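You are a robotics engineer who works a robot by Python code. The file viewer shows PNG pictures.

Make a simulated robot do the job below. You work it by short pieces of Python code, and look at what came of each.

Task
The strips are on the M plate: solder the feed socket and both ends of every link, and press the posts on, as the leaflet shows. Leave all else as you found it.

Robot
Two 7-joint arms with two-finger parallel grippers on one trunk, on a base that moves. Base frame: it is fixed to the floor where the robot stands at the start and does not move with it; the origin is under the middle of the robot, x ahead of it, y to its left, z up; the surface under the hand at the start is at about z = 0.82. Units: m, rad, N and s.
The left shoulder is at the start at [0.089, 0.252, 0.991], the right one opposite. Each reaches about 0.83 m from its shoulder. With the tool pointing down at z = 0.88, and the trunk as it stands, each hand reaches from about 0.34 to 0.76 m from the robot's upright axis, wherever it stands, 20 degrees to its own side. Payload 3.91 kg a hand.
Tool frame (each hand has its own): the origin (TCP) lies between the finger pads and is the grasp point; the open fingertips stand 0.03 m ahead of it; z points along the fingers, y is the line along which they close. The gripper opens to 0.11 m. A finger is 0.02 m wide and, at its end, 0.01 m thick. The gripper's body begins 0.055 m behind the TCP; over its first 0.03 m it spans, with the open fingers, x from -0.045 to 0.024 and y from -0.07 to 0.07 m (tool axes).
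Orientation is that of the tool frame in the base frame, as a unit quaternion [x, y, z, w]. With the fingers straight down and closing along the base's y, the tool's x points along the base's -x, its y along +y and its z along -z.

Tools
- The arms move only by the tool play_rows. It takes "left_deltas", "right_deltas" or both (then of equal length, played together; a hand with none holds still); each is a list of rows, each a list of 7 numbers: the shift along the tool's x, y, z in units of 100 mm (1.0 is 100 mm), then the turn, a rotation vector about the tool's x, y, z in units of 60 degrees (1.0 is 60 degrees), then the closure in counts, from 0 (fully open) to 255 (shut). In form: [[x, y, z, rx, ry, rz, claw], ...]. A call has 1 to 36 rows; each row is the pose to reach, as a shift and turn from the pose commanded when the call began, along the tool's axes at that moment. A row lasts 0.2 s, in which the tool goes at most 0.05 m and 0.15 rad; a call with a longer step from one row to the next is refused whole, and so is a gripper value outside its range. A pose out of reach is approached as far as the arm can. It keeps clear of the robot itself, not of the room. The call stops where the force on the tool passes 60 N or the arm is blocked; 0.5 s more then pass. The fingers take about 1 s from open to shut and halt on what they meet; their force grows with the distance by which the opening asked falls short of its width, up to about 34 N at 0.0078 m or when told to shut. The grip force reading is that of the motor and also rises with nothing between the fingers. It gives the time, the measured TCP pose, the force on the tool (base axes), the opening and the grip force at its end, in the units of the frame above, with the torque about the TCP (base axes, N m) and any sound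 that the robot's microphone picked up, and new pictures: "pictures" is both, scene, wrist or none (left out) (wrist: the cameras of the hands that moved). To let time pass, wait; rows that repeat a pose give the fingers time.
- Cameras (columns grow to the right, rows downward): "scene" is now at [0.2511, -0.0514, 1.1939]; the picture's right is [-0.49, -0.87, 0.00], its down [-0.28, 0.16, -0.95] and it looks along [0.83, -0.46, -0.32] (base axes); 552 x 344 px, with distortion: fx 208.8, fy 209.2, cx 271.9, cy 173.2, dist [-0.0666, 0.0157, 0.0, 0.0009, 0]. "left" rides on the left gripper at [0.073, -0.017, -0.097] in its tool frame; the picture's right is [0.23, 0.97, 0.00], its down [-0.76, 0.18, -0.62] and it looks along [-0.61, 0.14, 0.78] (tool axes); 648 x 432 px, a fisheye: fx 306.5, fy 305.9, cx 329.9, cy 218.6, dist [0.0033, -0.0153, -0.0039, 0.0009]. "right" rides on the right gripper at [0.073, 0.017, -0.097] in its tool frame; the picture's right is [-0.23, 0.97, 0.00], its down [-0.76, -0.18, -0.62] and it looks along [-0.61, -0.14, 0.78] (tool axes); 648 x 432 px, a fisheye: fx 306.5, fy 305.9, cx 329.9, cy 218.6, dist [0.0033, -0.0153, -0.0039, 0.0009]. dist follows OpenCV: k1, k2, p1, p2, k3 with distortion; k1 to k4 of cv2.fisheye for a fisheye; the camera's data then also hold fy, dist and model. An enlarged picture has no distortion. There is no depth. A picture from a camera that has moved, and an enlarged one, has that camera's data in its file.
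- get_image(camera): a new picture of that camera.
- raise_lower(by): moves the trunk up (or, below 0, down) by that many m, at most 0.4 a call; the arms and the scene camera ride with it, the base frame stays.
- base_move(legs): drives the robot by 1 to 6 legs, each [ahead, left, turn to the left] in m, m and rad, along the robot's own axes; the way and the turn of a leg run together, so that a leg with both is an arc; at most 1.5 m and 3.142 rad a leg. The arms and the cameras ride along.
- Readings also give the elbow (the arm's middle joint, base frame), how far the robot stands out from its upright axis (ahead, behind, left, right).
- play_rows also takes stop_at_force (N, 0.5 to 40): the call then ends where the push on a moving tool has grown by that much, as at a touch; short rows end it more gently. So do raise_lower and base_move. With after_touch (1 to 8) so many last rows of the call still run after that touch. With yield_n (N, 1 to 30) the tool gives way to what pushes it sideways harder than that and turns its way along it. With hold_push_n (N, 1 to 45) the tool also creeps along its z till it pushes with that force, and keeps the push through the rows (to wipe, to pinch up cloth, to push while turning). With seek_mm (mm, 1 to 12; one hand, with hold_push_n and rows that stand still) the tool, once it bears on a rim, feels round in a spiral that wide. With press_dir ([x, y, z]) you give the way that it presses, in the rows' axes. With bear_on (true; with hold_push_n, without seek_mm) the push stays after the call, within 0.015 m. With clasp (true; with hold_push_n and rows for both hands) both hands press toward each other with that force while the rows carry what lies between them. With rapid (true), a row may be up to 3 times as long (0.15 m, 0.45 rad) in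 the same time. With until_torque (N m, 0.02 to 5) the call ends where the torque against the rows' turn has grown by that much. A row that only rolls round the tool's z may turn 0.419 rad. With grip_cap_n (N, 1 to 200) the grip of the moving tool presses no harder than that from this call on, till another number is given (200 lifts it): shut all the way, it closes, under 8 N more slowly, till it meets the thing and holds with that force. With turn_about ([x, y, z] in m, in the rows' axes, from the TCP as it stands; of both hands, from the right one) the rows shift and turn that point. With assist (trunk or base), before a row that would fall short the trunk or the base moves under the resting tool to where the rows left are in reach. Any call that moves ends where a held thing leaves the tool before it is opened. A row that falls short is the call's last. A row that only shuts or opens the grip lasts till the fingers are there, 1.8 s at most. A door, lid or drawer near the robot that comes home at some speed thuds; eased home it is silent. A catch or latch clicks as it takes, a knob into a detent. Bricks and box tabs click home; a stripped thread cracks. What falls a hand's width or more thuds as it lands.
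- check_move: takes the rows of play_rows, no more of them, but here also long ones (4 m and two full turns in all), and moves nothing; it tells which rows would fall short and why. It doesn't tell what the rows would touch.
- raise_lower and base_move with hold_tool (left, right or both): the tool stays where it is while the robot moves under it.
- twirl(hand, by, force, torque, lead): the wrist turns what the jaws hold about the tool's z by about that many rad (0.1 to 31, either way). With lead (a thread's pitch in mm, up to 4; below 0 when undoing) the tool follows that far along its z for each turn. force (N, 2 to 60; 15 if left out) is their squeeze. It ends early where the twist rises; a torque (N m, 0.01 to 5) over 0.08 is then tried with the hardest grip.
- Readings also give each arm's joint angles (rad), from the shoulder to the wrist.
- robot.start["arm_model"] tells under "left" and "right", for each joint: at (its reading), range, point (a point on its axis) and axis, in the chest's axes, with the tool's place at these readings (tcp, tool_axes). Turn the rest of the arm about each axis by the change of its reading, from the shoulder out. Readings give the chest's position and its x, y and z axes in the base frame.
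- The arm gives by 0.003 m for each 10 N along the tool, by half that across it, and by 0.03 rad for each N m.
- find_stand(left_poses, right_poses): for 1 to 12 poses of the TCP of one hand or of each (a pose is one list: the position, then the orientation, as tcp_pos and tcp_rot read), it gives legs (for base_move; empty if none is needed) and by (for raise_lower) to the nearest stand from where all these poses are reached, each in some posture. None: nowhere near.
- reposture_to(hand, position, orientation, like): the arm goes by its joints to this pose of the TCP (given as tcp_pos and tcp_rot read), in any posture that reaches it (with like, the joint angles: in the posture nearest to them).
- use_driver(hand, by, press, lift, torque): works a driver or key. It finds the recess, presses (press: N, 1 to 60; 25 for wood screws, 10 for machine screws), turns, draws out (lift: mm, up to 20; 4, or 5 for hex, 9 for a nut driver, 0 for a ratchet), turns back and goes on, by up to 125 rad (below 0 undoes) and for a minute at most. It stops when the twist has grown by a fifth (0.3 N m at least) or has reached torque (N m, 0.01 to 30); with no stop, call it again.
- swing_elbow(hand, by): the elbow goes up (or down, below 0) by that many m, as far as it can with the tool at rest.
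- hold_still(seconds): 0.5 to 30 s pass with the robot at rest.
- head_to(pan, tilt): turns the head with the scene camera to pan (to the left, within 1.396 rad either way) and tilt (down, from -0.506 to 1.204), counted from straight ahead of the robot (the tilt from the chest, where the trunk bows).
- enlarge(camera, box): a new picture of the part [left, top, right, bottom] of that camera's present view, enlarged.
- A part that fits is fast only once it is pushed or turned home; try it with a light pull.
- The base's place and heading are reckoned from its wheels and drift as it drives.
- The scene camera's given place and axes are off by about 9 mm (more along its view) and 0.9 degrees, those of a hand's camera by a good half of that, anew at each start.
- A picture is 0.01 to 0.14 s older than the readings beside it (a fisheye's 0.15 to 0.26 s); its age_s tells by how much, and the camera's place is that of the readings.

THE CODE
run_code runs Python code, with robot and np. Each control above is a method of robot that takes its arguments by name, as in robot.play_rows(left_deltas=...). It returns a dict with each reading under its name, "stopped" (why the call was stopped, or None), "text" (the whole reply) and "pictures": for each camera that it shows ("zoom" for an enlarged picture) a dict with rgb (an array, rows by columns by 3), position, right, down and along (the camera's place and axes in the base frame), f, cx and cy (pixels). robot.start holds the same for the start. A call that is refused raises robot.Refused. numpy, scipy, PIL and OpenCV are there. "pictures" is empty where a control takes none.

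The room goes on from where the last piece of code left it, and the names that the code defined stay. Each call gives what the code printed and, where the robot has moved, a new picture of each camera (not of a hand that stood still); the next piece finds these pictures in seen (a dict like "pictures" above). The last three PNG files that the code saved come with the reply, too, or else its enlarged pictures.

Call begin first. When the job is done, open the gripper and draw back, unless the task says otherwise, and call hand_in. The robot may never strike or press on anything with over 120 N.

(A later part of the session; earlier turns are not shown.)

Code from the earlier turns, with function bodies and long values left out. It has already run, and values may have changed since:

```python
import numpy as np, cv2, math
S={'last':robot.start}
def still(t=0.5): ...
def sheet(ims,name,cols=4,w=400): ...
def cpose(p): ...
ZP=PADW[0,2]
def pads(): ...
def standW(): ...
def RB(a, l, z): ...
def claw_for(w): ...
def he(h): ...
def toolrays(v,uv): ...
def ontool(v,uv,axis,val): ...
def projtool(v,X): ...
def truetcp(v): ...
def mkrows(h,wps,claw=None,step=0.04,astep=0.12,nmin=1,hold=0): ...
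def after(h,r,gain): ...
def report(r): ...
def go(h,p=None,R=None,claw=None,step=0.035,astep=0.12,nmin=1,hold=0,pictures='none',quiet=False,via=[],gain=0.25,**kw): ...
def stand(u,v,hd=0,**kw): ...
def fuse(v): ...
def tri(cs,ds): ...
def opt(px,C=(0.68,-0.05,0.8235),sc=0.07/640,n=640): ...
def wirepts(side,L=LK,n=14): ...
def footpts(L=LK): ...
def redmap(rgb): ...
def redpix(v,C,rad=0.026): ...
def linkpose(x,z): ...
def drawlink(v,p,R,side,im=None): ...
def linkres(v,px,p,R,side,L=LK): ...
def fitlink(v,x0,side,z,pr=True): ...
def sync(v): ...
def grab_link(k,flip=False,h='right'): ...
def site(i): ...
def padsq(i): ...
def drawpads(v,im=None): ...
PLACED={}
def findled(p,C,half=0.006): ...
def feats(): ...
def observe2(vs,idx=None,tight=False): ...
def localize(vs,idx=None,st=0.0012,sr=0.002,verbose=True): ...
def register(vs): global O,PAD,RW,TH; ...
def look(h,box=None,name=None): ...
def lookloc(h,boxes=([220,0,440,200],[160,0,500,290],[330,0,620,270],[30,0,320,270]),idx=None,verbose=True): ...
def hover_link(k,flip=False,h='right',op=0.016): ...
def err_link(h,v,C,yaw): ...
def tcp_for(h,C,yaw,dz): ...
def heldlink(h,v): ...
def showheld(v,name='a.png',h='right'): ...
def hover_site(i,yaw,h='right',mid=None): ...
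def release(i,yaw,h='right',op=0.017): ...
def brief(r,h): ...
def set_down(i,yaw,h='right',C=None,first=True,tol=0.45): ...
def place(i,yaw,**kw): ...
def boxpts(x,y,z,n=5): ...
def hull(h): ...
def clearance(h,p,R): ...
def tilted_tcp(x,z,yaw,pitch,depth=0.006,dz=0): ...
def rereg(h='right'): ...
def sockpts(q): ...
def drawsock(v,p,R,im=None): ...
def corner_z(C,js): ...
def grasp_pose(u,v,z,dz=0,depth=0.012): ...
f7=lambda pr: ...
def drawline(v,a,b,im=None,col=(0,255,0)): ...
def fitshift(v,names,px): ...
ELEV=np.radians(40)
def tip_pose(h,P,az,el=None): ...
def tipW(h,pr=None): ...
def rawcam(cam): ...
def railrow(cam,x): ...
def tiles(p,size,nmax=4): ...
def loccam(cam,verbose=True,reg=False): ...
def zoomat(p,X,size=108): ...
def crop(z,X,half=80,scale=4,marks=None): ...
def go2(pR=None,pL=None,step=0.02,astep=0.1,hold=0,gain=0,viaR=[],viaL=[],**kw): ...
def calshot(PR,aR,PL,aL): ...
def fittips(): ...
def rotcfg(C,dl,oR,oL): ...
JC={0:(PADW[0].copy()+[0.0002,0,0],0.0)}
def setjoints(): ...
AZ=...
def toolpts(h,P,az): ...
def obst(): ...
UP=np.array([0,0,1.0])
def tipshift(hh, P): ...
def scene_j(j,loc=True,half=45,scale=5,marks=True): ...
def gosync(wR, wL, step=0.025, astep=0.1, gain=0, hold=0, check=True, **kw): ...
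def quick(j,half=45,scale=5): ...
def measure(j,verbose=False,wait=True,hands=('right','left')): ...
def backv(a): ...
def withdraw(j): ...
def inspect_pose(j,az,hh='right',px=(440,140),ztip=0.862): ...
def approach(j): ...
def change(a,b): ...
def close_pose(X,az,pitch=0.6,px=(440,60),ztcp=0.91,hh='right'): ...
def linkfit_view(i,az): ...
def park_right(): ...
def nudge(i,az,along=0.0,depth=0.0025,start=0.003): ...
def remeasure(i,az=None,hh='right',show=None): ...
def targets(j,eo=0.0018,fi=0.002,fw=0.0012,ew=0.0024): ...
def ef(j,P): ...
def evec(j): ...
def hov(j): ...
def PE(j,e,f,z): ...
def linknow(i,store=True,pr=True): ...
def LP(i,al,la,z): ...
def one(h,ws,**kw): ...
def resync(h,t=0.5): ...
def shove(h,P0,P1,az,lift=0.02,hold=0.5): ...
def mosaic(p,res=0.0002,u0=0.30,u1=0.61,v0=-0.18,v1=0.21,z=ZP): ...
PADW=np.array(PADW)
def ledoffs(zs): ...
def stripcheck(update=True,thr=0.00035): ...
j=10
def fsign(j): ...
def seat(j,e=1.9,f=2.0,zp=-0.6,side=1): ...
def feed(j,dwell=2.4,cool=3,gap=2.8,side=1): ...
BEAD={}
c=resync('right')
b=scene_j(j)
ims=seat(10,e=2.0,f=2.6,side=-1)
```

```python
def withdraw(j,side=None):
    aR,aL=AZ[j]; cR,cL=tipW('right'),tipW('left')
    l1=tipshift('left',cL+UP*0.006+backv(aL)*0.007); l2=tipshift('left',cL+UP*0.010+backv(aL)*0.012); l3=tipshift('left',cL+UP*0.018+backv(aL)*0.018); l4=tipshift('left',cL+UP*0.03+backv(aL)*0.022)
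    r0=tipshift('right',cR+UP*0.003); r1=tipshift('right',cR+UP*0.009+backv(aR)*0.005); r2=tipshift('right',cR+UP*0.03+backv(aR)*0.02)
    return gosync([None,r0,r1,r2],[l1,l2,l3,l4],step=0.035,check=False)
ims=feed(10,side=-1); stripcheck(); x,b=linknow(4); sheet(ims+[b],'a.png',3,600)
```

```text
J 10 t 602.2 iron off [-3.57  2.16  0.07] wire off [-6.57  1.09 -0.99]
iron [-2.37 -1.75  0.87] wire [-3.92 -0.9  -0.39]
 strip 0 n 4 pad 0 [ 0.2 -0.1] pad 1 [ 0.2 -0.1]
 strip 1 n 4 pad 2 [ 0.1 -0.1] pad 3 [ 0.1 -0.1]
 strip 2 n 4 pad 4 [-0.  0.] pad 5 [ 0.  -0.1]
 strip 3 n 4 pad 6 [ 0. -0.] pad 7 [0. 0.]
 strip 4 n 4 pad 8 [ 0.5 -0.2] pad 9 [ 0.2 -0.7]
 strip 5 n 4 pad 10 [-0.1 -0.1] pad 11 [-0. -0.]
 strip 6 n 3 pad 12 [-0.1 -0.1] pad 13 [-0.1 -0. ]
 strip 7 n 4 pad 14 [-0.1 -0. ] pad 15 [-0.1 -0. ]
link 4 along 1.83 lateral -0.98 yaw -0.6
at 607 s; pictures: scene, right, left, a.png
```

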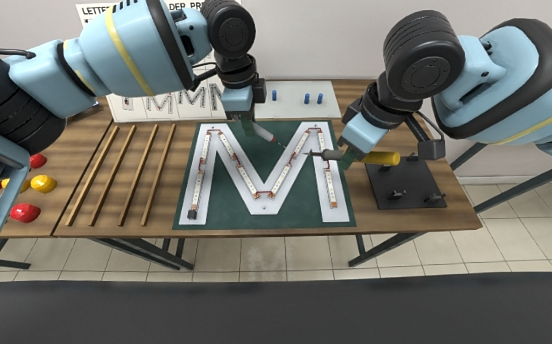

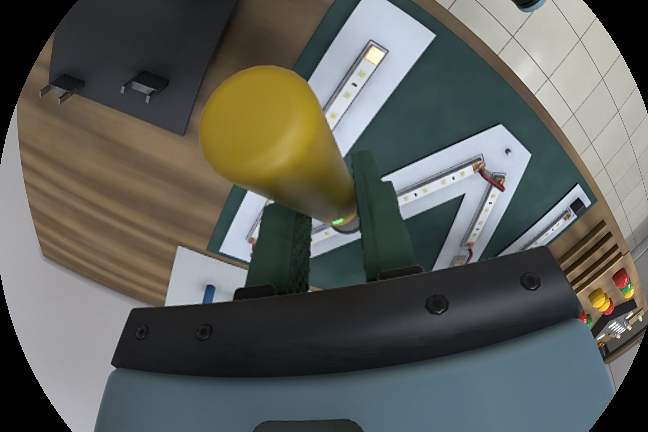

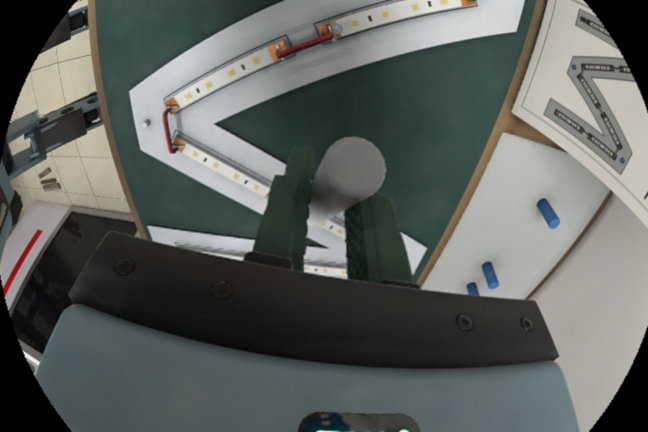

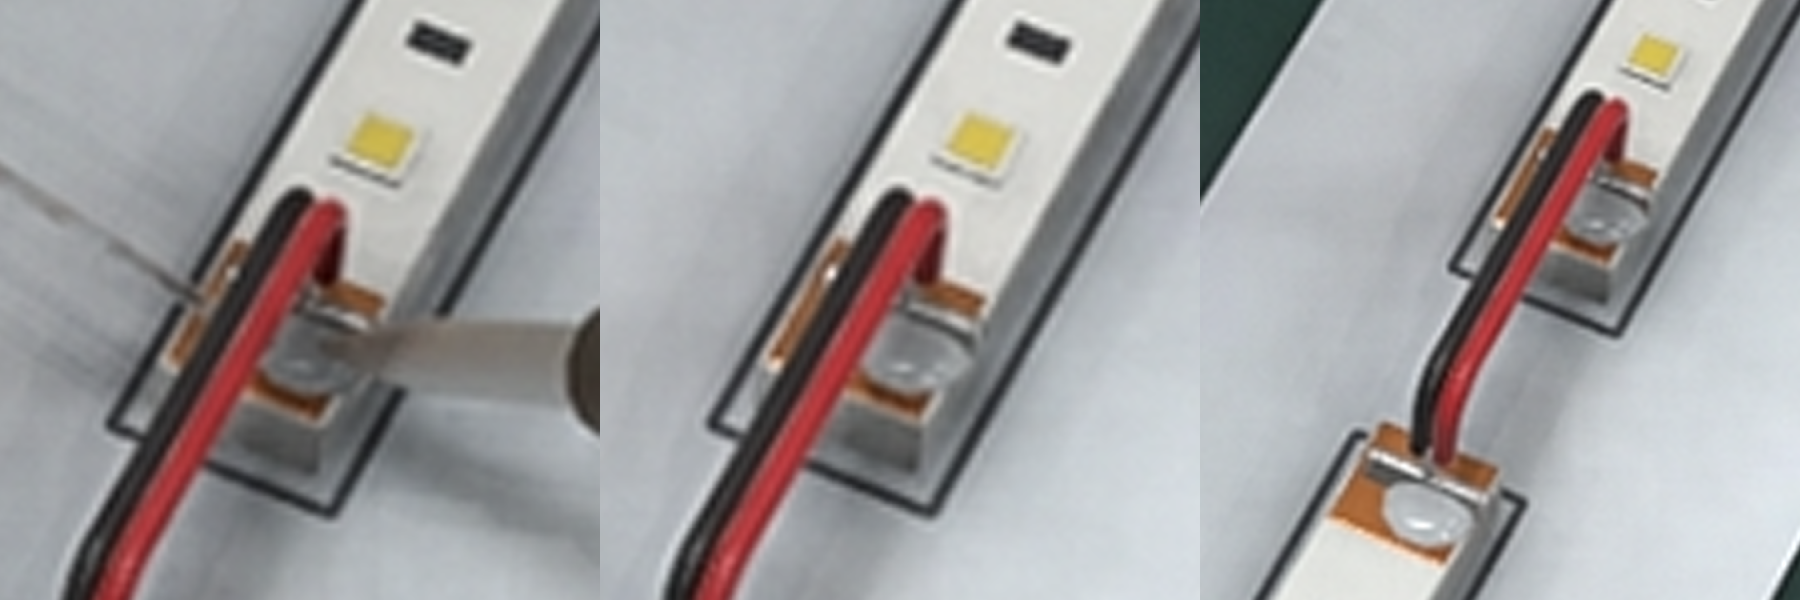

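```python
cR=tipW('right'); one('right',[tipshift('right',cR+UP*0.015+backv(56)*0.05)])
shove('left',LP(4,0,-6.0,13.0),LP(4,0,-3.8+0.8,13.0),-30)
c=tipW('left'); one('left',[tipshift('left',np.r_[c[:2],0.868]),tip_pose('left',LP(4,-10,25,40),-96)],gain=0.25); still()
stripcheck(); x,b=linknow(4); sheet([b],'a.png',1,600)
```

```text
start off [-0.45  0.62  0.68]
end off [ 0.07 -0.93 -0.48]
 strip 0 n 4 pad 0 [ 0.2 -0.1] pad 1 [ 0.2 -0.1]
 strip 1 n 4 pad 2 [ 0. -0.] pad 3 [ 0. -0.]
 strip 2 n 4 pad 4 [-0.1  0.1] pad 5 [-0.1  0. ]
 strip 3 n 4 pad 6 [-0.  0.] pad 7 [ 0. -0.]
 strip 4 n 4 pad 8 [ 0.5 -0.2] pad 9 [ 0.2 -0.7]
 strip 5 n 4 pad 10 [-0.1 -0.1] pad 11 [-0. -0.]
 strip 6 n 4 pad 12 [-0.1 -0. ] pad 13 [-0.1 -0.1]
 strip 7 n 4 pad 14 [-0.1 -0. ] pad 15 [-0.1 -0.1]
link 4 along 1.86 lateral -0.98 yaw -0.7
at 621 s; pictures: scene, right, left, a.png
```

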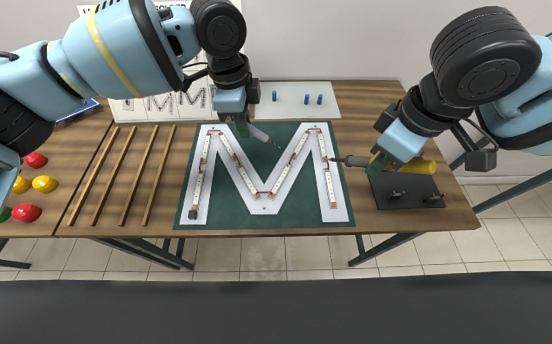

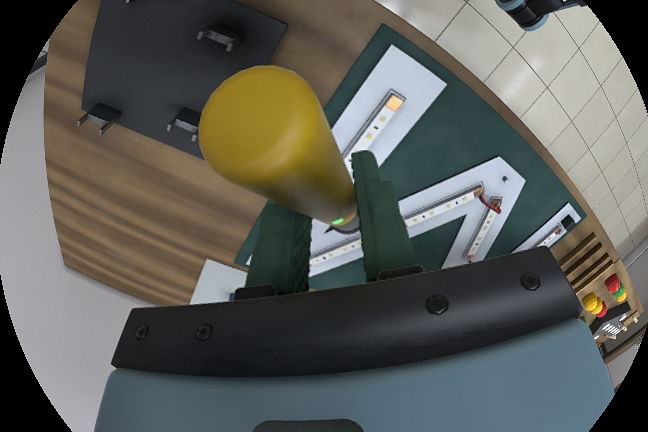

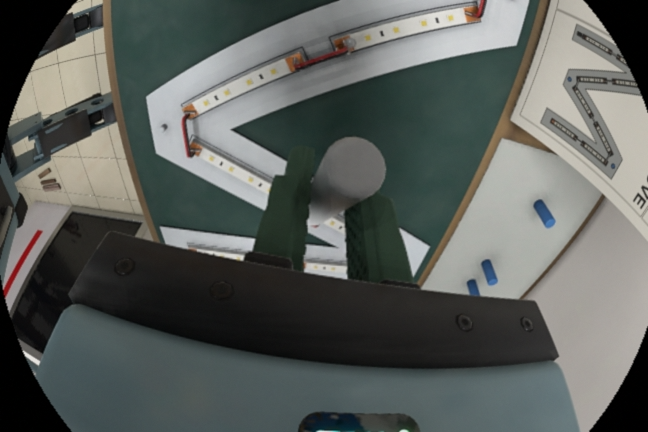

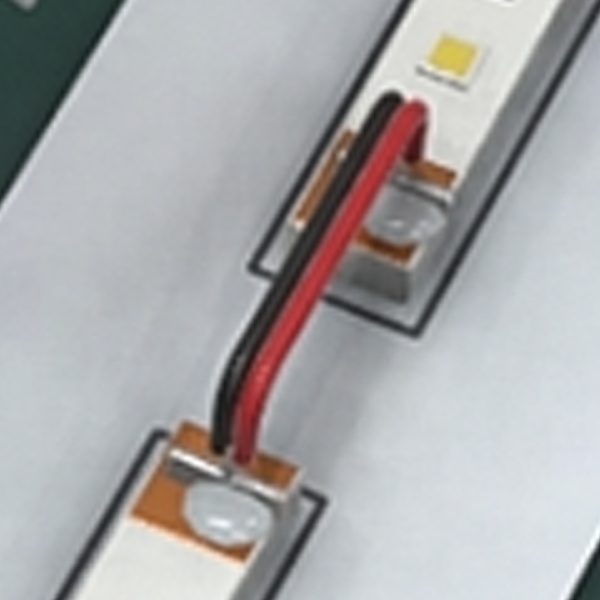

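```python
def lat(i,P):
    x,sd=PLACED[i]; d=np.array([np.cos(x[2]),np.sin(x[2]),0]); n=np.array([-d[1],d[0],0]); o=P-np.array([x[0],x[1],ZP]); return (np.array([o@d,o@n,o[2]])*1e3).round(2)
h='left'; az=-30; c=tipW(h)
one(h,[tip_pose(h,LP(4,-6,-8,36),az)],gain=0.25); resync(h)
one(h,[tip_pose(h,LP(4,-4,-8,19),az)],step=0.008); resync(h)
one(h,[tipshift(h,LP(4,0,-6.0,13))],step=0.003); print(lat(4,resync(h)))
one(h,[tipshift(h,LP(4,0,-2.0,13))],step=0.001); r=still(2); print(lat(4,resync(h,0)),r['left_ft_force']); stripcheck(update=False)
```

```text
[-0.61 -5.96 13.01]
[-0.05 -2.44 12.75] [0.0, 0.6, 0.3]
 strip 0 n 4 pad 0 [ 0.2 -0.1] pad 1 [ 0.2 -0.1]
 strip 1 n 3 pad 2 [ 0.2 -0.1] pad 3 [ 0.2 -0. ]
 strip 2 n 4 pad 4 [-0.  0.] pad 5 [ 0.1 -0.1]
 strip 3 n 4 pad 6 [ 0. -0.] pad 7 [0. 0.]
 strip 4 n 2 pad 8 [1.1 1.3] pad 9 [0.7 0.5]
 strip 5 hidden
 strip 6 n 4 pad 12 [-0.1  0. ] pad 13 [-0.1 -0.1]
 strip 7 n 4 pad 14 [-0.2  0.1] pad 15 [-0.2  0. ]
at 630 s; pictures: scene, left, 2111_zoom.png, 2112_zoom.png, 2113_zoom.png
```

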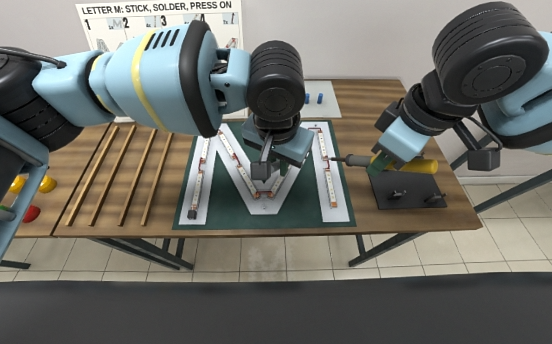

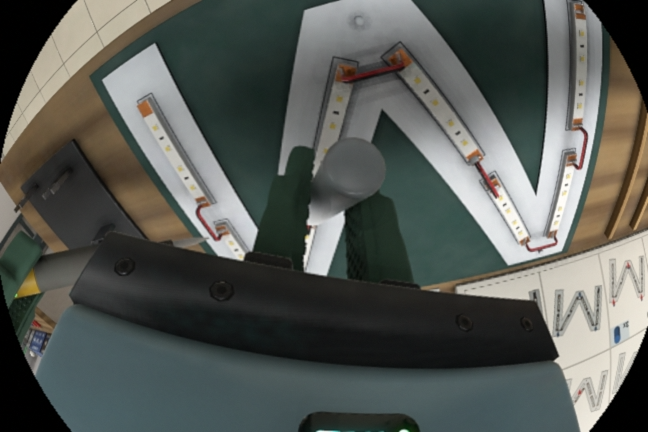

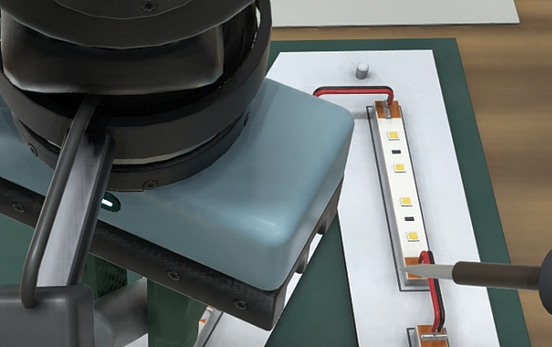

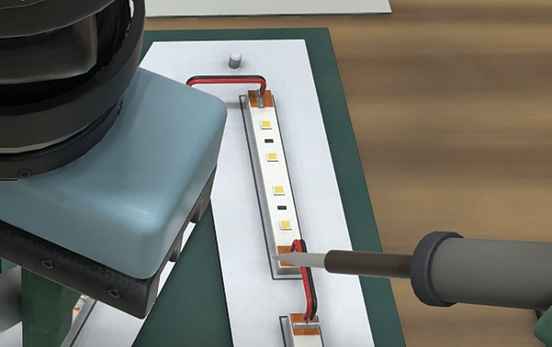

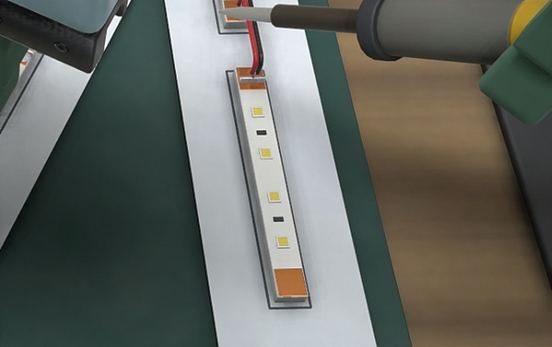

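```python
one(h,[tipshift(h,LP(4,0,-7,13.5)),tipshift(h,LP(4,-8,-8,36)),tip_pose('left',LP(4,-10,25,40),-96)],step=0.012,gain=0.25); still()
stripcheck(); x,b=linknow(4); x,c=linknow(3); x,d=linknow(5); sheet([b,c,d],'a.png',3,600)
```

```text
strip 0 n 4 pad 0 [ 0.2 -0.1] pad 1 [ 0.2 -0.1]
 strip 1 n 4 pad 2 [ 0.1 -0.1] pad 3 [ 0.1 -0. ]
 strip 2 n 4 pad 4 [-0.  0.] pad 5 [ 0.  -0.1]
 strip 3 n 4 pad 6 [ 0. -0.] pad 7 [0. 0.]
 strip 4 n 4 pad 8 [1.1 1.3] pad 9 [0.7 0.5]
 strip 5 n 4 pad 10 [0.3 1. ] pad 11 [0.2 0.8]
 strip 6 n 4 pad 12 [-0.   0.1] pad 13 [-0. -0.]
 strip 7 n 4 pad 14 [-0.1  0.1] pad 15 [-0.1  0. ]
link 4 along 1.79 lateral -1.00 yaw -0.6
link 3 along -1.14 lateral -0.55 yaw -0.3
link 5 along 0.24 lateral -0.10 yaw -0.4
at 634 s; pictures: scene, left, a.png
```

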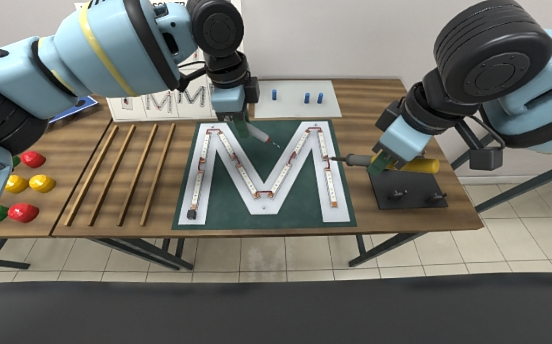

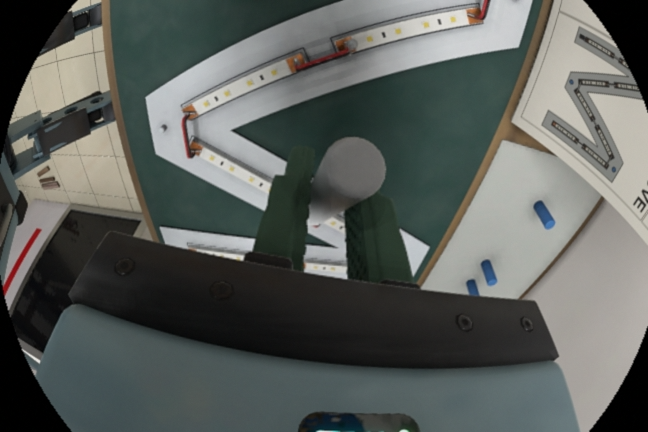

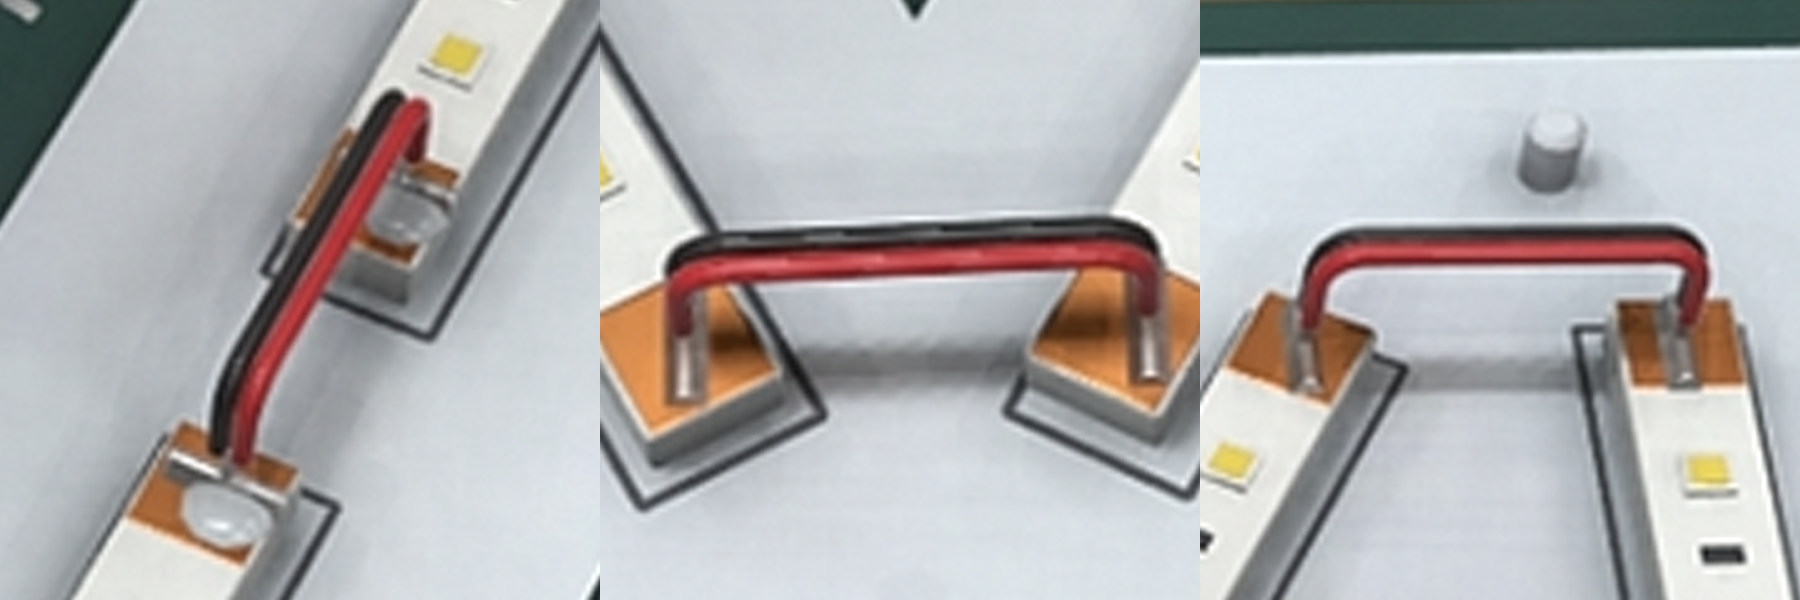

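```python
shove('left',LP(4,-2,5.0,13.2),LP(4,-2,0.8,13.2),-96,hold=1.0)
o=stripcheck(); x,b=linknow(4); x,c=linknow(3); x,d=linknow(5)
```

```text
start off [ 0.43 -0.23  0.47]
end off [-0.17 -0.08 -1.94]
 strip 0 n 4 pad 0 [ 0.2 -0.1] pad 1 [ 0.2 -0.1]
 strip 1 n 4 pad 2 [ 0.1 -0.1] pad 3 [ 0.1 -0. ]
 strip 2 n 4 pad 4 [-0.1  0. ] pad 5 [-0.  -0.1]
 strip 3 n 4 pad 6 [ 0. -0.] pad 7 [ 0. -0.]
 strip 4 n 4 pad 8 [0.7 0.2] pad 9 [ 0.3 -0.6]
 strip 5 n 4 pad 10 [-0.1 -0. ] pad 11 [-0.2 -0.2]
 strip 6 n 4 pad 12 [0.  0.1] pad 13 [0. 0.]
 strip 7 n 4 pad 14 [-0.1  0.1] pad 15 [-0.1 -0. ]
link 4 along 1.72 lateral -0.98 yaw -0.7
link 3 along -1.15 lateral -0.56 yaw 0.1
link 5 along -0.10 lateral -0.01 yaw -0.5
at 642 s; pictures: scene, left, 2217_zoom.png, 2218_zoom.png, 2219_zoom.png
```

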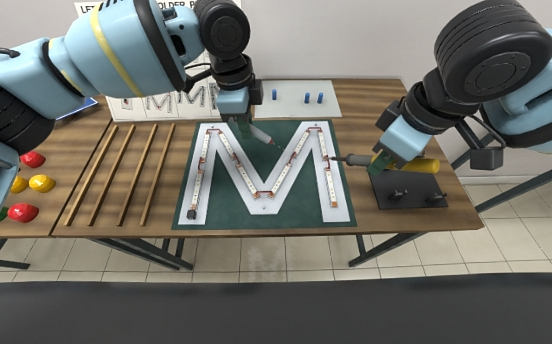

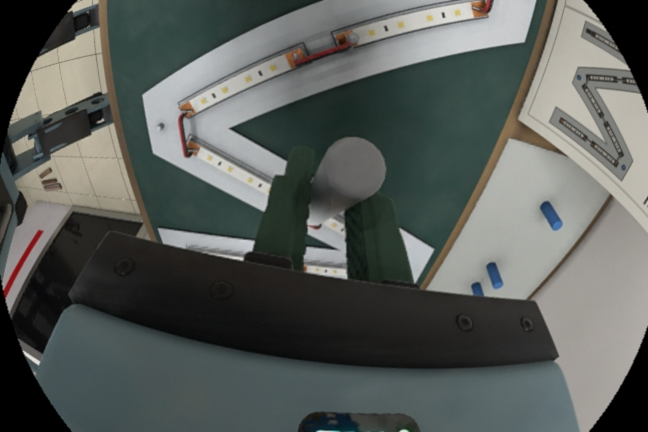

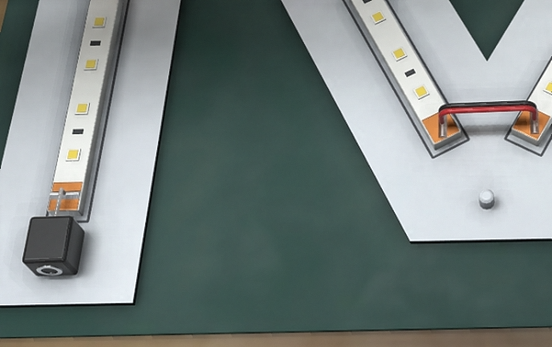

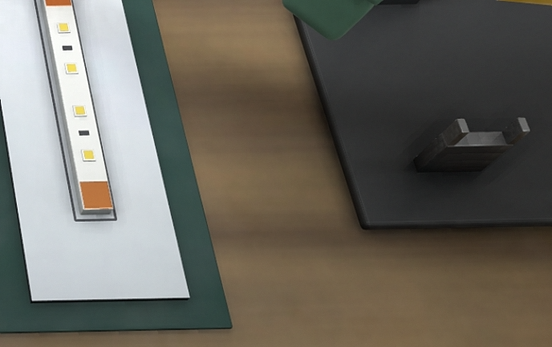

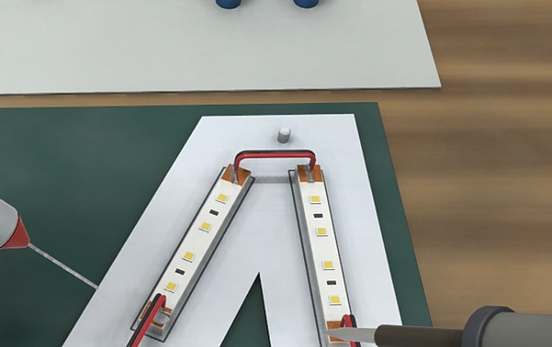

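```python
from scipy.spatial import cKDTree
def obst2():
    P,Rr,K=obst(); C=JC[0][0]
    f=C+np.array([[a,b,(1-abs(a)/0.0016)*0.0018] for a in np.linspace(-0.0016,0.0016,9) for b in np.linspace(-0.0054,0.0054,23)])
    arm=np.r_[C+np.c_[np.zeros(10),np.zeros(10),np.linspace(0.002,0.005,10)],C+np.c_[np.linspace(0,-0.012,25),np.zeros(25),np.full(25,0.005)]]
    return np.r_[P,f,arm],np.r_[Rr,np.zeros(len(f)),np.full(len(arm),0.0009)],np.r_[K,['foot']*len(f),['wire']*len(arm)]
def onpad(j,P):
    s=j//2; d=PADW[2*s+1]-PADW[2*s]; d/=np.linalg.norm(d); n=np.array([-d[1],d[0],0]); o=P-PADW[j]; return (0.0053-max(abs(o@d),abs(o@n)))*1e3
PLAN={}
def plan(j,aR,aL,side,fs=np.arange(-3,3.1,0.5),pr=True):
    P,Rr,K=obst2(); m=np.linalg.norm(P-JC[j][0],axis=1)<0.08; P,Rr,K=P[m],Rr[m],K[m]
    tw=cKDTree(P[K=='wire']); rw=Rr[K=='wire']; tf=cKDTree(P[K=='foot']); best=None
    for f in fs:
        T=PE(j,side*2.2,f,0.9); q,rad=toolpts('right',T,aR); d,ix=tw.query(q[::2]); ci=(d-rw[ix]-rad[::2]).min()*1e3; pm=onpad(j,T)
        ti=cKDTree(q[:60]); ri=rad[:60]
        for de in np.arange(-2.4,2.5,0.6):
            for df in np.arange(-2.4,2.5,0.6):
                for dz in (0.5,1.1,1.7):
                    if not 2.0<np.linalg.norm([de,df,dz])<2.9: continue
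                    Tw=PE(j,side*2.2+de,f+df,0.9+dz); w,r2=toolpts('left',Tw,aL); w=w[:110:2]; r2=r2[:110:2]
                    d,ix=tw.query(w); cw=(d-rw[ix]-r2).min()*1e3; cf=(tf.query(w)[0]-r2).min()*1e3; d,ix=ti.query(w); cr=(d-ri[ix]-r2).min()*1e3
                    sc=min(ci-0.5,cw,cf+0.6,cr+0.4,pm-0.7)-0.03*abs(f)+0.03*(min(ci,3)+min(cw,2)+min(cf,1.5)+min(cr,1.5))
                    if best is None or sc>best[0]: best=(sc,f,(side*2.2+de,f+df,0.9+dz),dict(iron=ci,pad=pm,wire=cw,wfoot=cf,wiron=cr))
    PLAN[j]=dict(aR=aR,aL=aL,side=side,f=best[1],w=np.array(best[2])); AZ[j]=(aR,aL)
    if pr: print(j,aR,aL,'side',side,'back.e %.2f'%(side*backv(aR)@evec(j)),'f',best[1],'wire',np.round(best[2],1),{k:round(float(v),1) for k,v in best[3].items()})
    return best
for j,aR,aL,sd in [(11,32,-84,-1),(11,32,-100,-1),(12,90,-32,1),(12,90,-20,1),(13,68,-68,-1),(14,68,-68,1),(8,90,-25,1),(7,32,-84,-1),(4,90,-25,1),(3,32,-84,-1),(2,68,-68,-1),(1,68,-68,1),(0,72,-72,-1),(0,104,-100,1),(5,96,-44,-1),(6,124,-60,-1)]: plan(j,aR,aL,sd)
```

```text
11 32 -84 side -1 back.e 0.54 f 3.0 wire [-1.   4.8  2.6] {'iron': 2.1, 'pad': 2.1, 'wire': 2.0, 'wfoot': 0.6, 'wiron': 0.6}
11 32 -100 side -1 back.e 0.54 f 3.0 wire [-1.   4.8  2.6] {'iron': 2.1, 'pad': 2.1, 'wire': 1.6, 'wfoot': 0.6, 'wiron': 0.6}
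12 90 -32 side 1 back.e 1.00 f -3.0 wire [ 2.2 -5.4  2. ] {'iron': 2.0, 'pad': 2.1, 'wire': 3.2, 'wfoot': 1.1, 'wiron': 1.2}
12 90 -20 side 1 back.e 1.00 f -3.0 wire [ 2.2 -5.4  2. ] {'iron': 2.0, 'pad': 2.1, 'wire': 3.2, 'wfoot': 1.1, 'wiron': 1.2}
13 68 -68 side -1 back.e 0.38 f -2.5 wire [-4.  -0.7  2. ] {'iron': 1.8, 'pad': 2.4, 'wire': 2.4, 'wfoot': 2.5, 'wiron': 1.5}
14 68 -68 side 1 back.e 0.38 f 2.5 wire [4.  0.7 2. ] {'iron': 1.8, 'pad': 2.4, 'wire': 2.4, 'wfoot': 2.5, 'wiron': 1.5}
8 90 -25 side 1 back.e 1.00 f 0.0 wire [ 3.4 -2.4  1.4] {'iron': 1.7, 'pad': 2.6, 'wire': 2.0, 'wfoot': 1.6, 'wiron': 1.0}
7 32 -84 side -1 back.e 0.51 f 3.0 wire [-1.   4.8  2.6] {'iron': 2.1, 'pad': 1.6, 'wire': 1.9, 'wfoot': 0.6, 'wiron': 0.5}
4 90 -25 side 1 back.e 1.00 f 0.0 wire [ 3.4 -2.4  1.4] {'iron': 1.7, 'pad': 3.6, 'wire': 2.1, 'wfoot': 1.6, 'wiron': 1.0}
3 32 -84 side -1 back.e 0.53 f 3.0 wire [-1.   4.8  2.6] {'iron': 2.1, 'pad': 1.8, 'wire': 1.9, 'wfoot': 0.6, 'wiron': 0.5}
2 68 -68 side -1 back.e 0.38 f -3.0 wire [-4.  -1.2  2. ] {'iron': 2.1, 'pad': 2.5, 'wire': 2.4, 'wfoot': 2.5, 'wiron': 1.5}
1 68 -68 side 1 back.e 0.38 f 3.0 wire [4.  1.2 2. ] {'iron': 2.1, 'pad': 2.5, 'wire': 2.4, 'wfoot': 2.5, 'wiron': 1.5}
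0 72 -72 side -1 back.e 0.31 f -2.0 wire [-3.4  0.4  1.4] {'iron': 1.7, 'pad': 3.3, 'wire': 1.4, 'wfoot': 1.6, 'wiron': 1.5}
0 104 -100 side 1 back.e 0.24 f -3.0 wire [ 3.4 -1.2  2.6] {'iron': 2.4, 'pad': 2.3, 'wire': 2.0, 'wfoot': 2.4, 'wiron': 1.5}
5 96 -44 side -1 back.e 0.37 f -1.5 wire [-4.   0.3  2. ] {'iron': 1.4, 'pad': 1.9, 'wire': 2.5, 'wfoot': 2.5, 'wiron': 1.5}
6 124 -60 side -1 back.e 0.11 f 2.0 wire [-4.   0.2  2. ] {'iron': 1.4, 'pad': 1.6, 'wire': 2.1, 'wfoot': 2.5, 'wiron': 1.5}
at 642 s; pictures: none, as the robot has not moved
```

```python
def axis(a): return backv(a)*np.cos(ELEV)+UP*np.sin(ELEV)
def jt(j):
    p=PLAN[j]; return PE(j,p['side']*2.2,p['f'],0.9),PE(j,*p['w'])
def hov2(j):
    p=PLAN[j]; T,Tw=jt(j); return T+axis(p['aR'])*0.006+UP*0.002+evec(j)*p['side']*0.0008, Tw+axis(p['aL'])*0.0125
def both(t=0.5):
    if t: still(t)
    return resync('right',0),resync('left',0)
def approach2(j):
    p=PLAN[j]; aR,aL=p['aR'],p['aL']; hR,hL=hov2(j); zs=0.866; cR,cL=tipW('right'),tipW('left')
    vR=[tipshift('right',np.r_[cR[:2],max(cR[2],zs)]),tip_pose('right',np.r_[hR[:2],zs]+backv(aR)*0.006,aR)]
    vL=[tipshift('left',np.r_[cL[:2],max(cL[2],zs)]),tip_pose('left',np.r_[hL[:2],zs]+backv(aL)*0.008,aL)]
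    gosync(vR,vL,gain=0.25); both()
    gosync([tip_pose('right',hR+UP*0.008+backv(aR)*0.002,aR)],[tip_pose('left',hL+UP*0.008+backv(aL)*0.002,aL)],step=0.01); both()
    gosync([tipshift('right',hR)],[tipshift('left',hL)],step=0.005); a,b=both()
    print('J',j,'hover off',((a-hR)*1e3).round(1),((b-hL)*1e3).round(1))
def seat2(j,e=1.8,zp=-0.5):
    p=PLAN[j]; sd=p['side']; bk=backv(p['aR']); T=PE(j,sd*e,p['f'],0)+bk*0.0006; ims=[]
    one('right',[tipshift('right',T+UP*0.0036+evec(j)*sd*0.0006+bk*0.0004)],step=0.003,check=False)
    c=resync('right'); ims.append(scene_j(j)); print(' above',ef(j,c))
    one('right',[tipshift('right',T+UP*0.0012),tipshift('right',T+UP*zp*1e-3)],step=0.003,check=False)
    c=resync('right'); ims.append(scene_j(j)); print(' seated',ef(j,c),'t',S['last']['t'])
    return ims
def feed2(j,dwell=2.4,cool=3):
    p=PLAN[j]; T,Tw=jt(j); c=tipW('right'); sh=np.r_[(c-T)[:2],0]; Tw=Tw+sh; ims=[]
    one('left',[tipshift('left',Tw+axis(p['aL'])*0.004),tipshift('left',Tw)],step=0.005,check=False)
    still(dwell); a,b=both(0); print('J',j,'iron',ef(j,a),'wire',ef(j,b),'gap %.1f'%(np.linalg.norm(a-b)*1e3)); ims.append(scene_j(j,marks=False))
    BEAD.setdefault(j,[]).append((ef(j,a),ef(j,b)))
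    withdraw(j); still(cool); ims.append(scene_j(j,marks=False))
    return ims
plan(11,32,-90,-1); j=11; approach2(j); ims=seat2(j); sheet(ims,'a.png',2,700)
```

```text
11 32 -90 side -1 back.e 0.54 f 3.0 wire [-1.   4.8  2.6] {'iron': 2.1, 'pad': 2.1, 'wire': 1.9, 'wfoot': 0.6, 'wiron': 0.6}
J 11 hover off [-0.7 -0.4  0.4] [0.7 0.1 0.5]
 above [-2.32  3.66  4.18]
 seated [-1.72  3.41  0.95] t 649.5
at 649 s; pictures: scene, right, left, a.png
```

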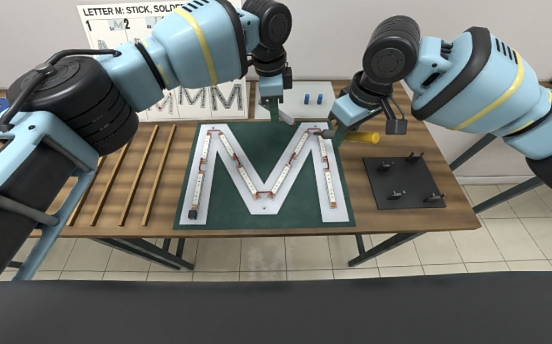

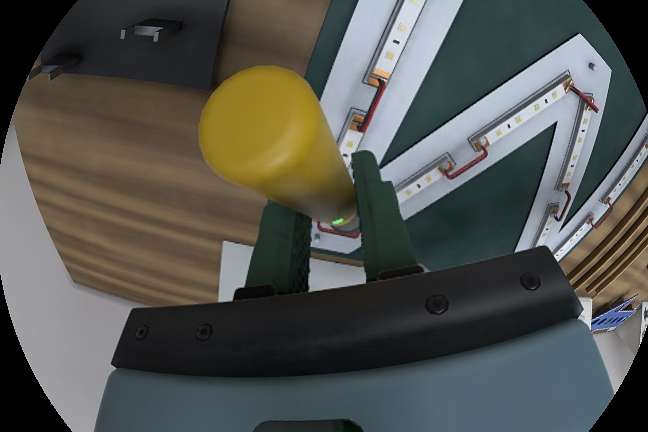

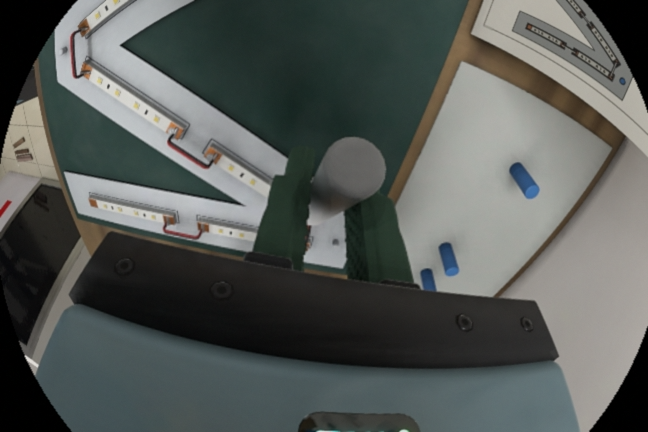

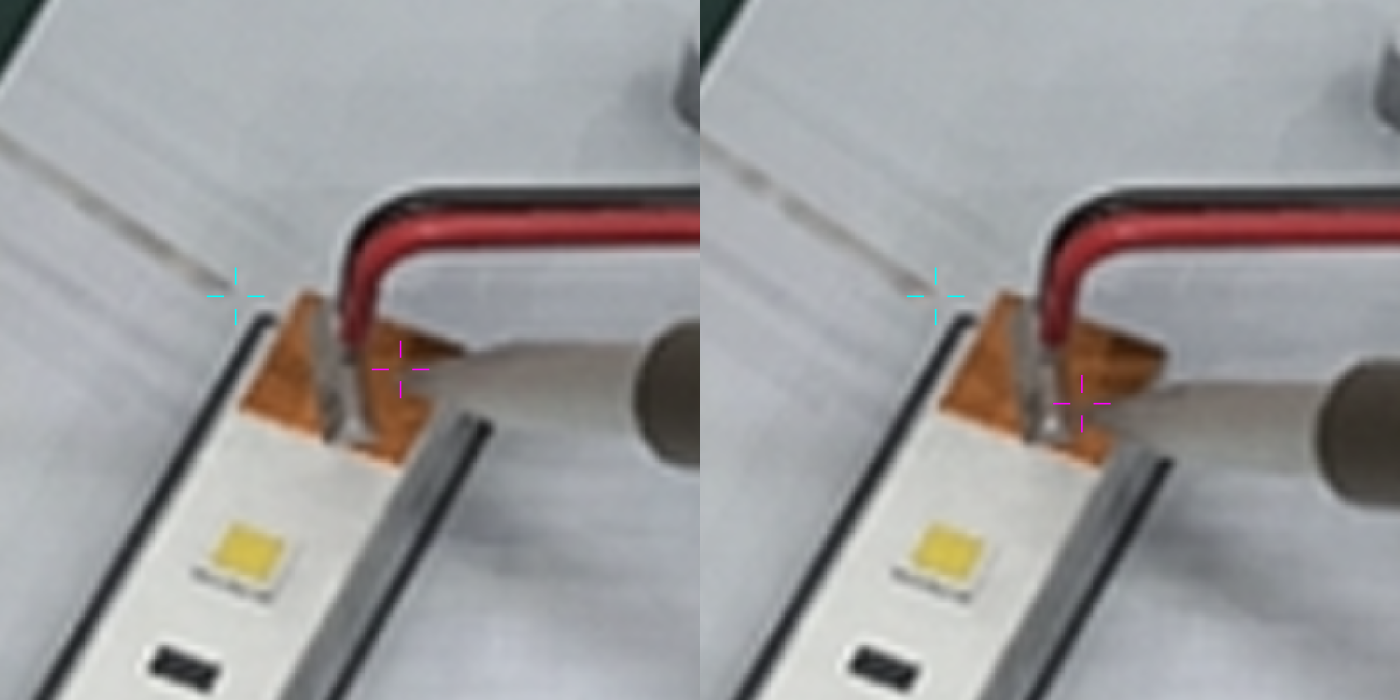

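```python
def reseat(j,e,zp=-0.5):
    p=PLAN[j]; sd=p['side']; bk=backv(p['aR']); T=PE(j,sd*e,p['f'],0)+bk*0.0004
    one('right',[tipshift('right',tipW('right')+UP*0.0042+evec(j)*sd*0.0003)],step=0.005,check=False); c=resync('right'); print(' above',ef(j,c))
    one('right',[tipshift('right',T+UP*0.0012),tipshift('right',T+UP*zp*1e-3)],step=0.003,check=False)
    c=resync('right'); print(' seated',ef(j,c),'t',S['last']['t']); return [scene_j(j)]
ims2=reseat(j,1.1); sheet([ims[1]]+ims2,'a.png',2,700)
```

```text
above [-2.4   3.97  3.47]
 seated [-0.89  2.78  0.89] t 651.7
at 652 s; pictures: scene, a.png
```

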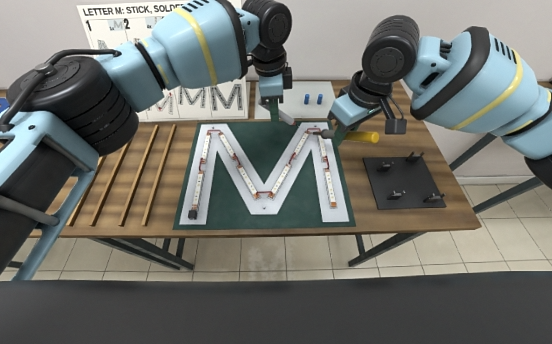

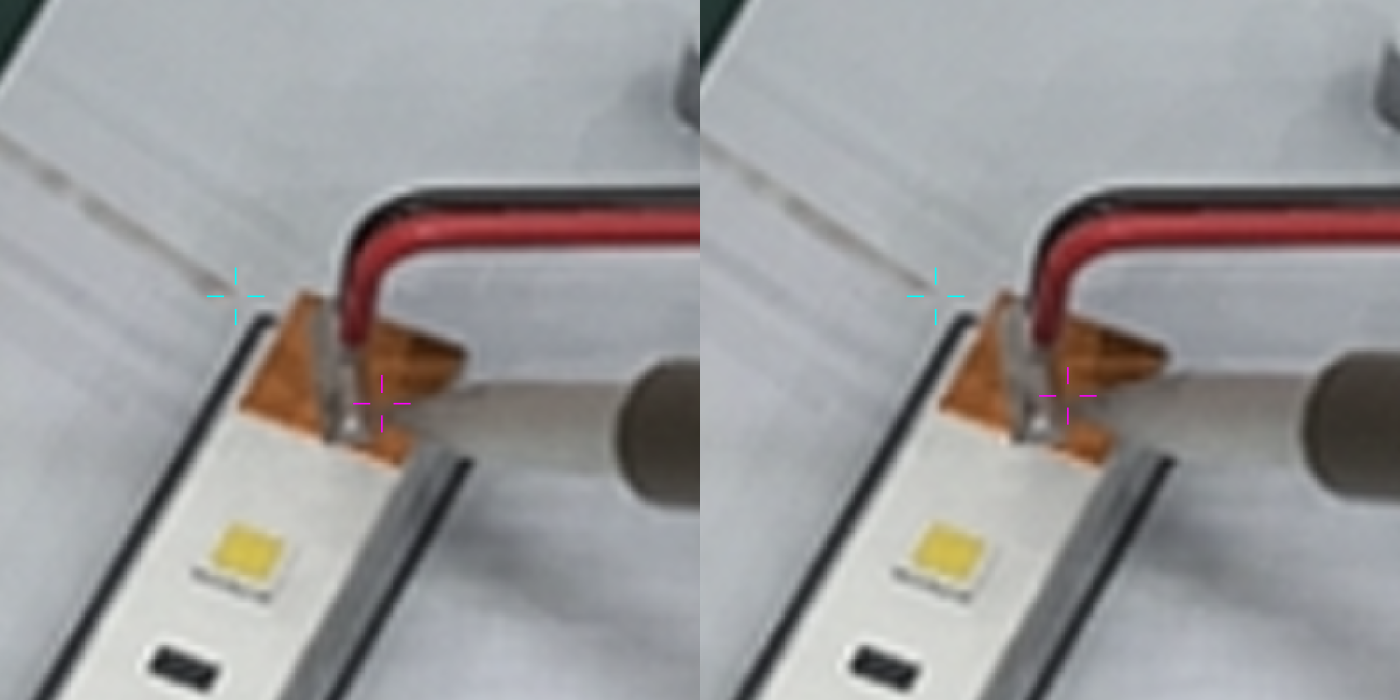

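```python
def sc():
    import io,contextlib
    with contextlib.redirect_stdout(io.StringIO()): o=stripcheck()
    print(' strips:',{s:((a*1e3).round(1).tolist(),(b*1e3).round(1).tolist()) for s,(a,b) in o.items() if max(np.linalg.norm(a),np.linalg.norm(b))>0.00035},'hidden',[s for s in range(8) if s not in o]); return o
ims=feed2(11); sc(); x,b=linknow(5)
j=12; plan(12,90,-28,1); approach2(j); ims+=seat2(j,e=1.6); sheet(ims,'a.png',2,600)
```

```text
J 11 iron [-0.87  2.74  0.88] wire [0.52 5.44 2.93] gap 3.7
 strips: {4: ([0.7, 0.2], [0.3, -0.6])} hidden []
link 5 along -0.93 lateral 0.14 yaw 0.7
12 90 -28 side 1 back.e 1.00 f -3.0 wire [ 2.2 -5.4  2. ] {'iron': 2.0, 'pad': 2.7, 'wire': 3.2, 'wfoot': 1.1, 'wiron': 1.2}
J 12 hover off [0.5 0.7 0. ] [-0.4  0.2  0.5]
 above [ 3.86 -3.41  3.33]
 seated [ 1.93 -3.07  0.87] t 667.8
at 668 s; pictures: scene, right, left, a.png
```

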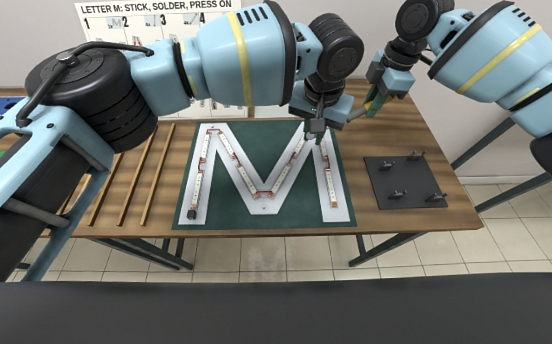

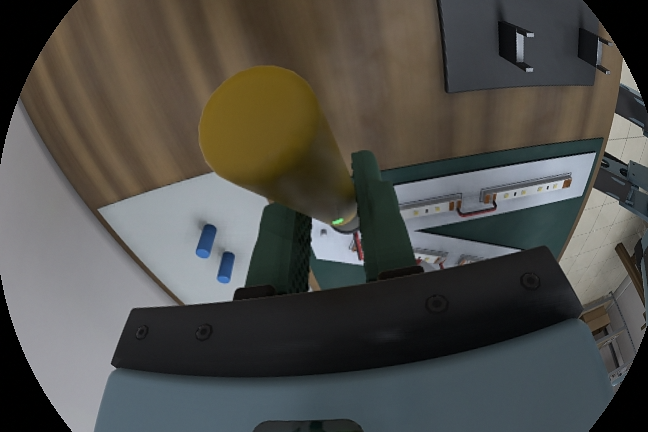

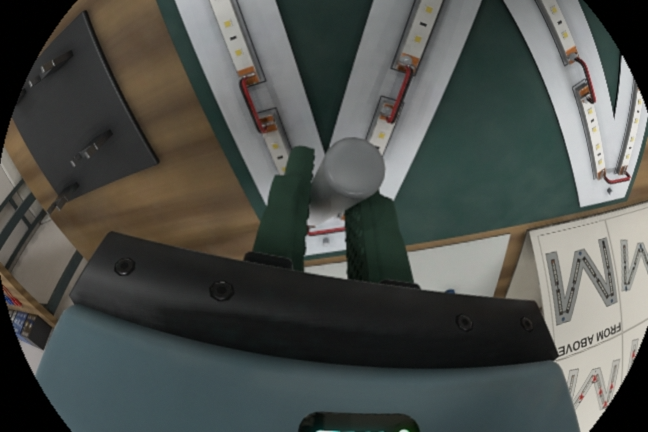

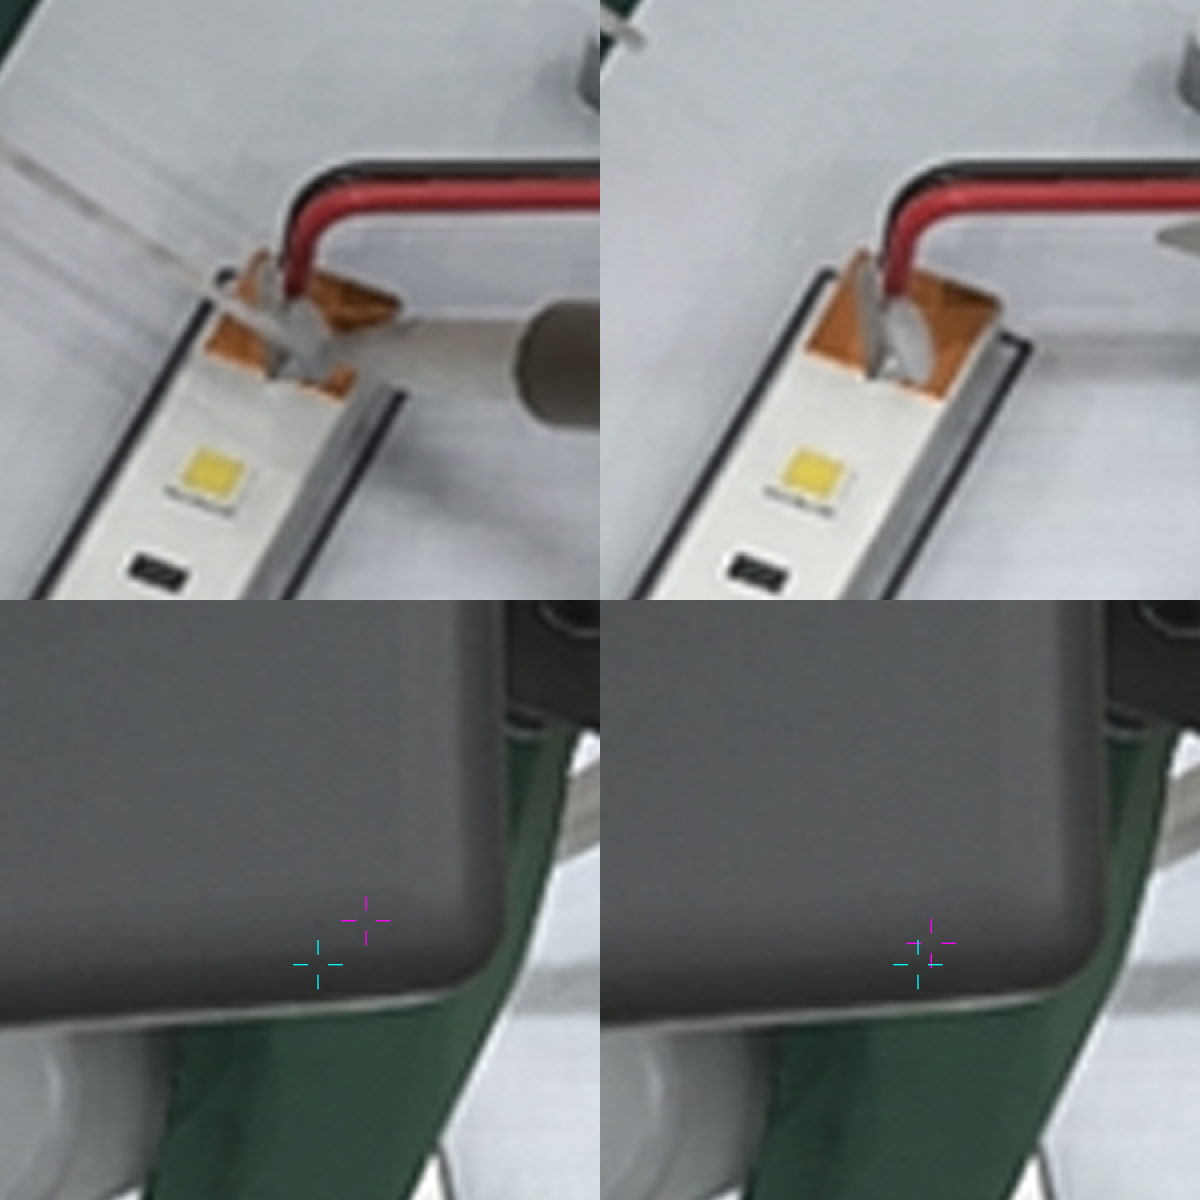

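```python
withdraw(12); plan(12,96,-64,1); approach2(j); sc(); linknow(5); ims=seat2(j,e=1.3); sc(); linknow(5,store=False); sheet(ims,'a.png',2,700)
```

```text
12 96 -64 side 1 back.e 1.00 f -3.0 wire [ 2.8 -5.4  2. ] {'iron': 2.0, 'pad': 2.7, 'wire': 3.3, 'wfoot': 1.5, 'wiron': 1.1}
J 12 hover off [-0.1  0.3  0.7] [-0.4  0.1 -0.3]
 strips: {4: ([0.7, 0.2], [0.3, -0.6]), 5: ([-0.1, -0.0], [-0.2, -0.3])} hidden []
link 5 along -0.56 lateral -0.02 yaw -1.3
 above [ 2.76 -2.92  3.54]
 seated [ 1.09 -2.8   0.4 ] t 677.1
 strips: {4: ([0.7, 0.2], [0.2, -0.7]), 5: ([-0.2, -0.1], [-0.3, -0.3])} hidden []
link 5 along -0.57 lateral -0.09 yaw -1.3
at 677 s; pictures: scene, right, left, a.png
```

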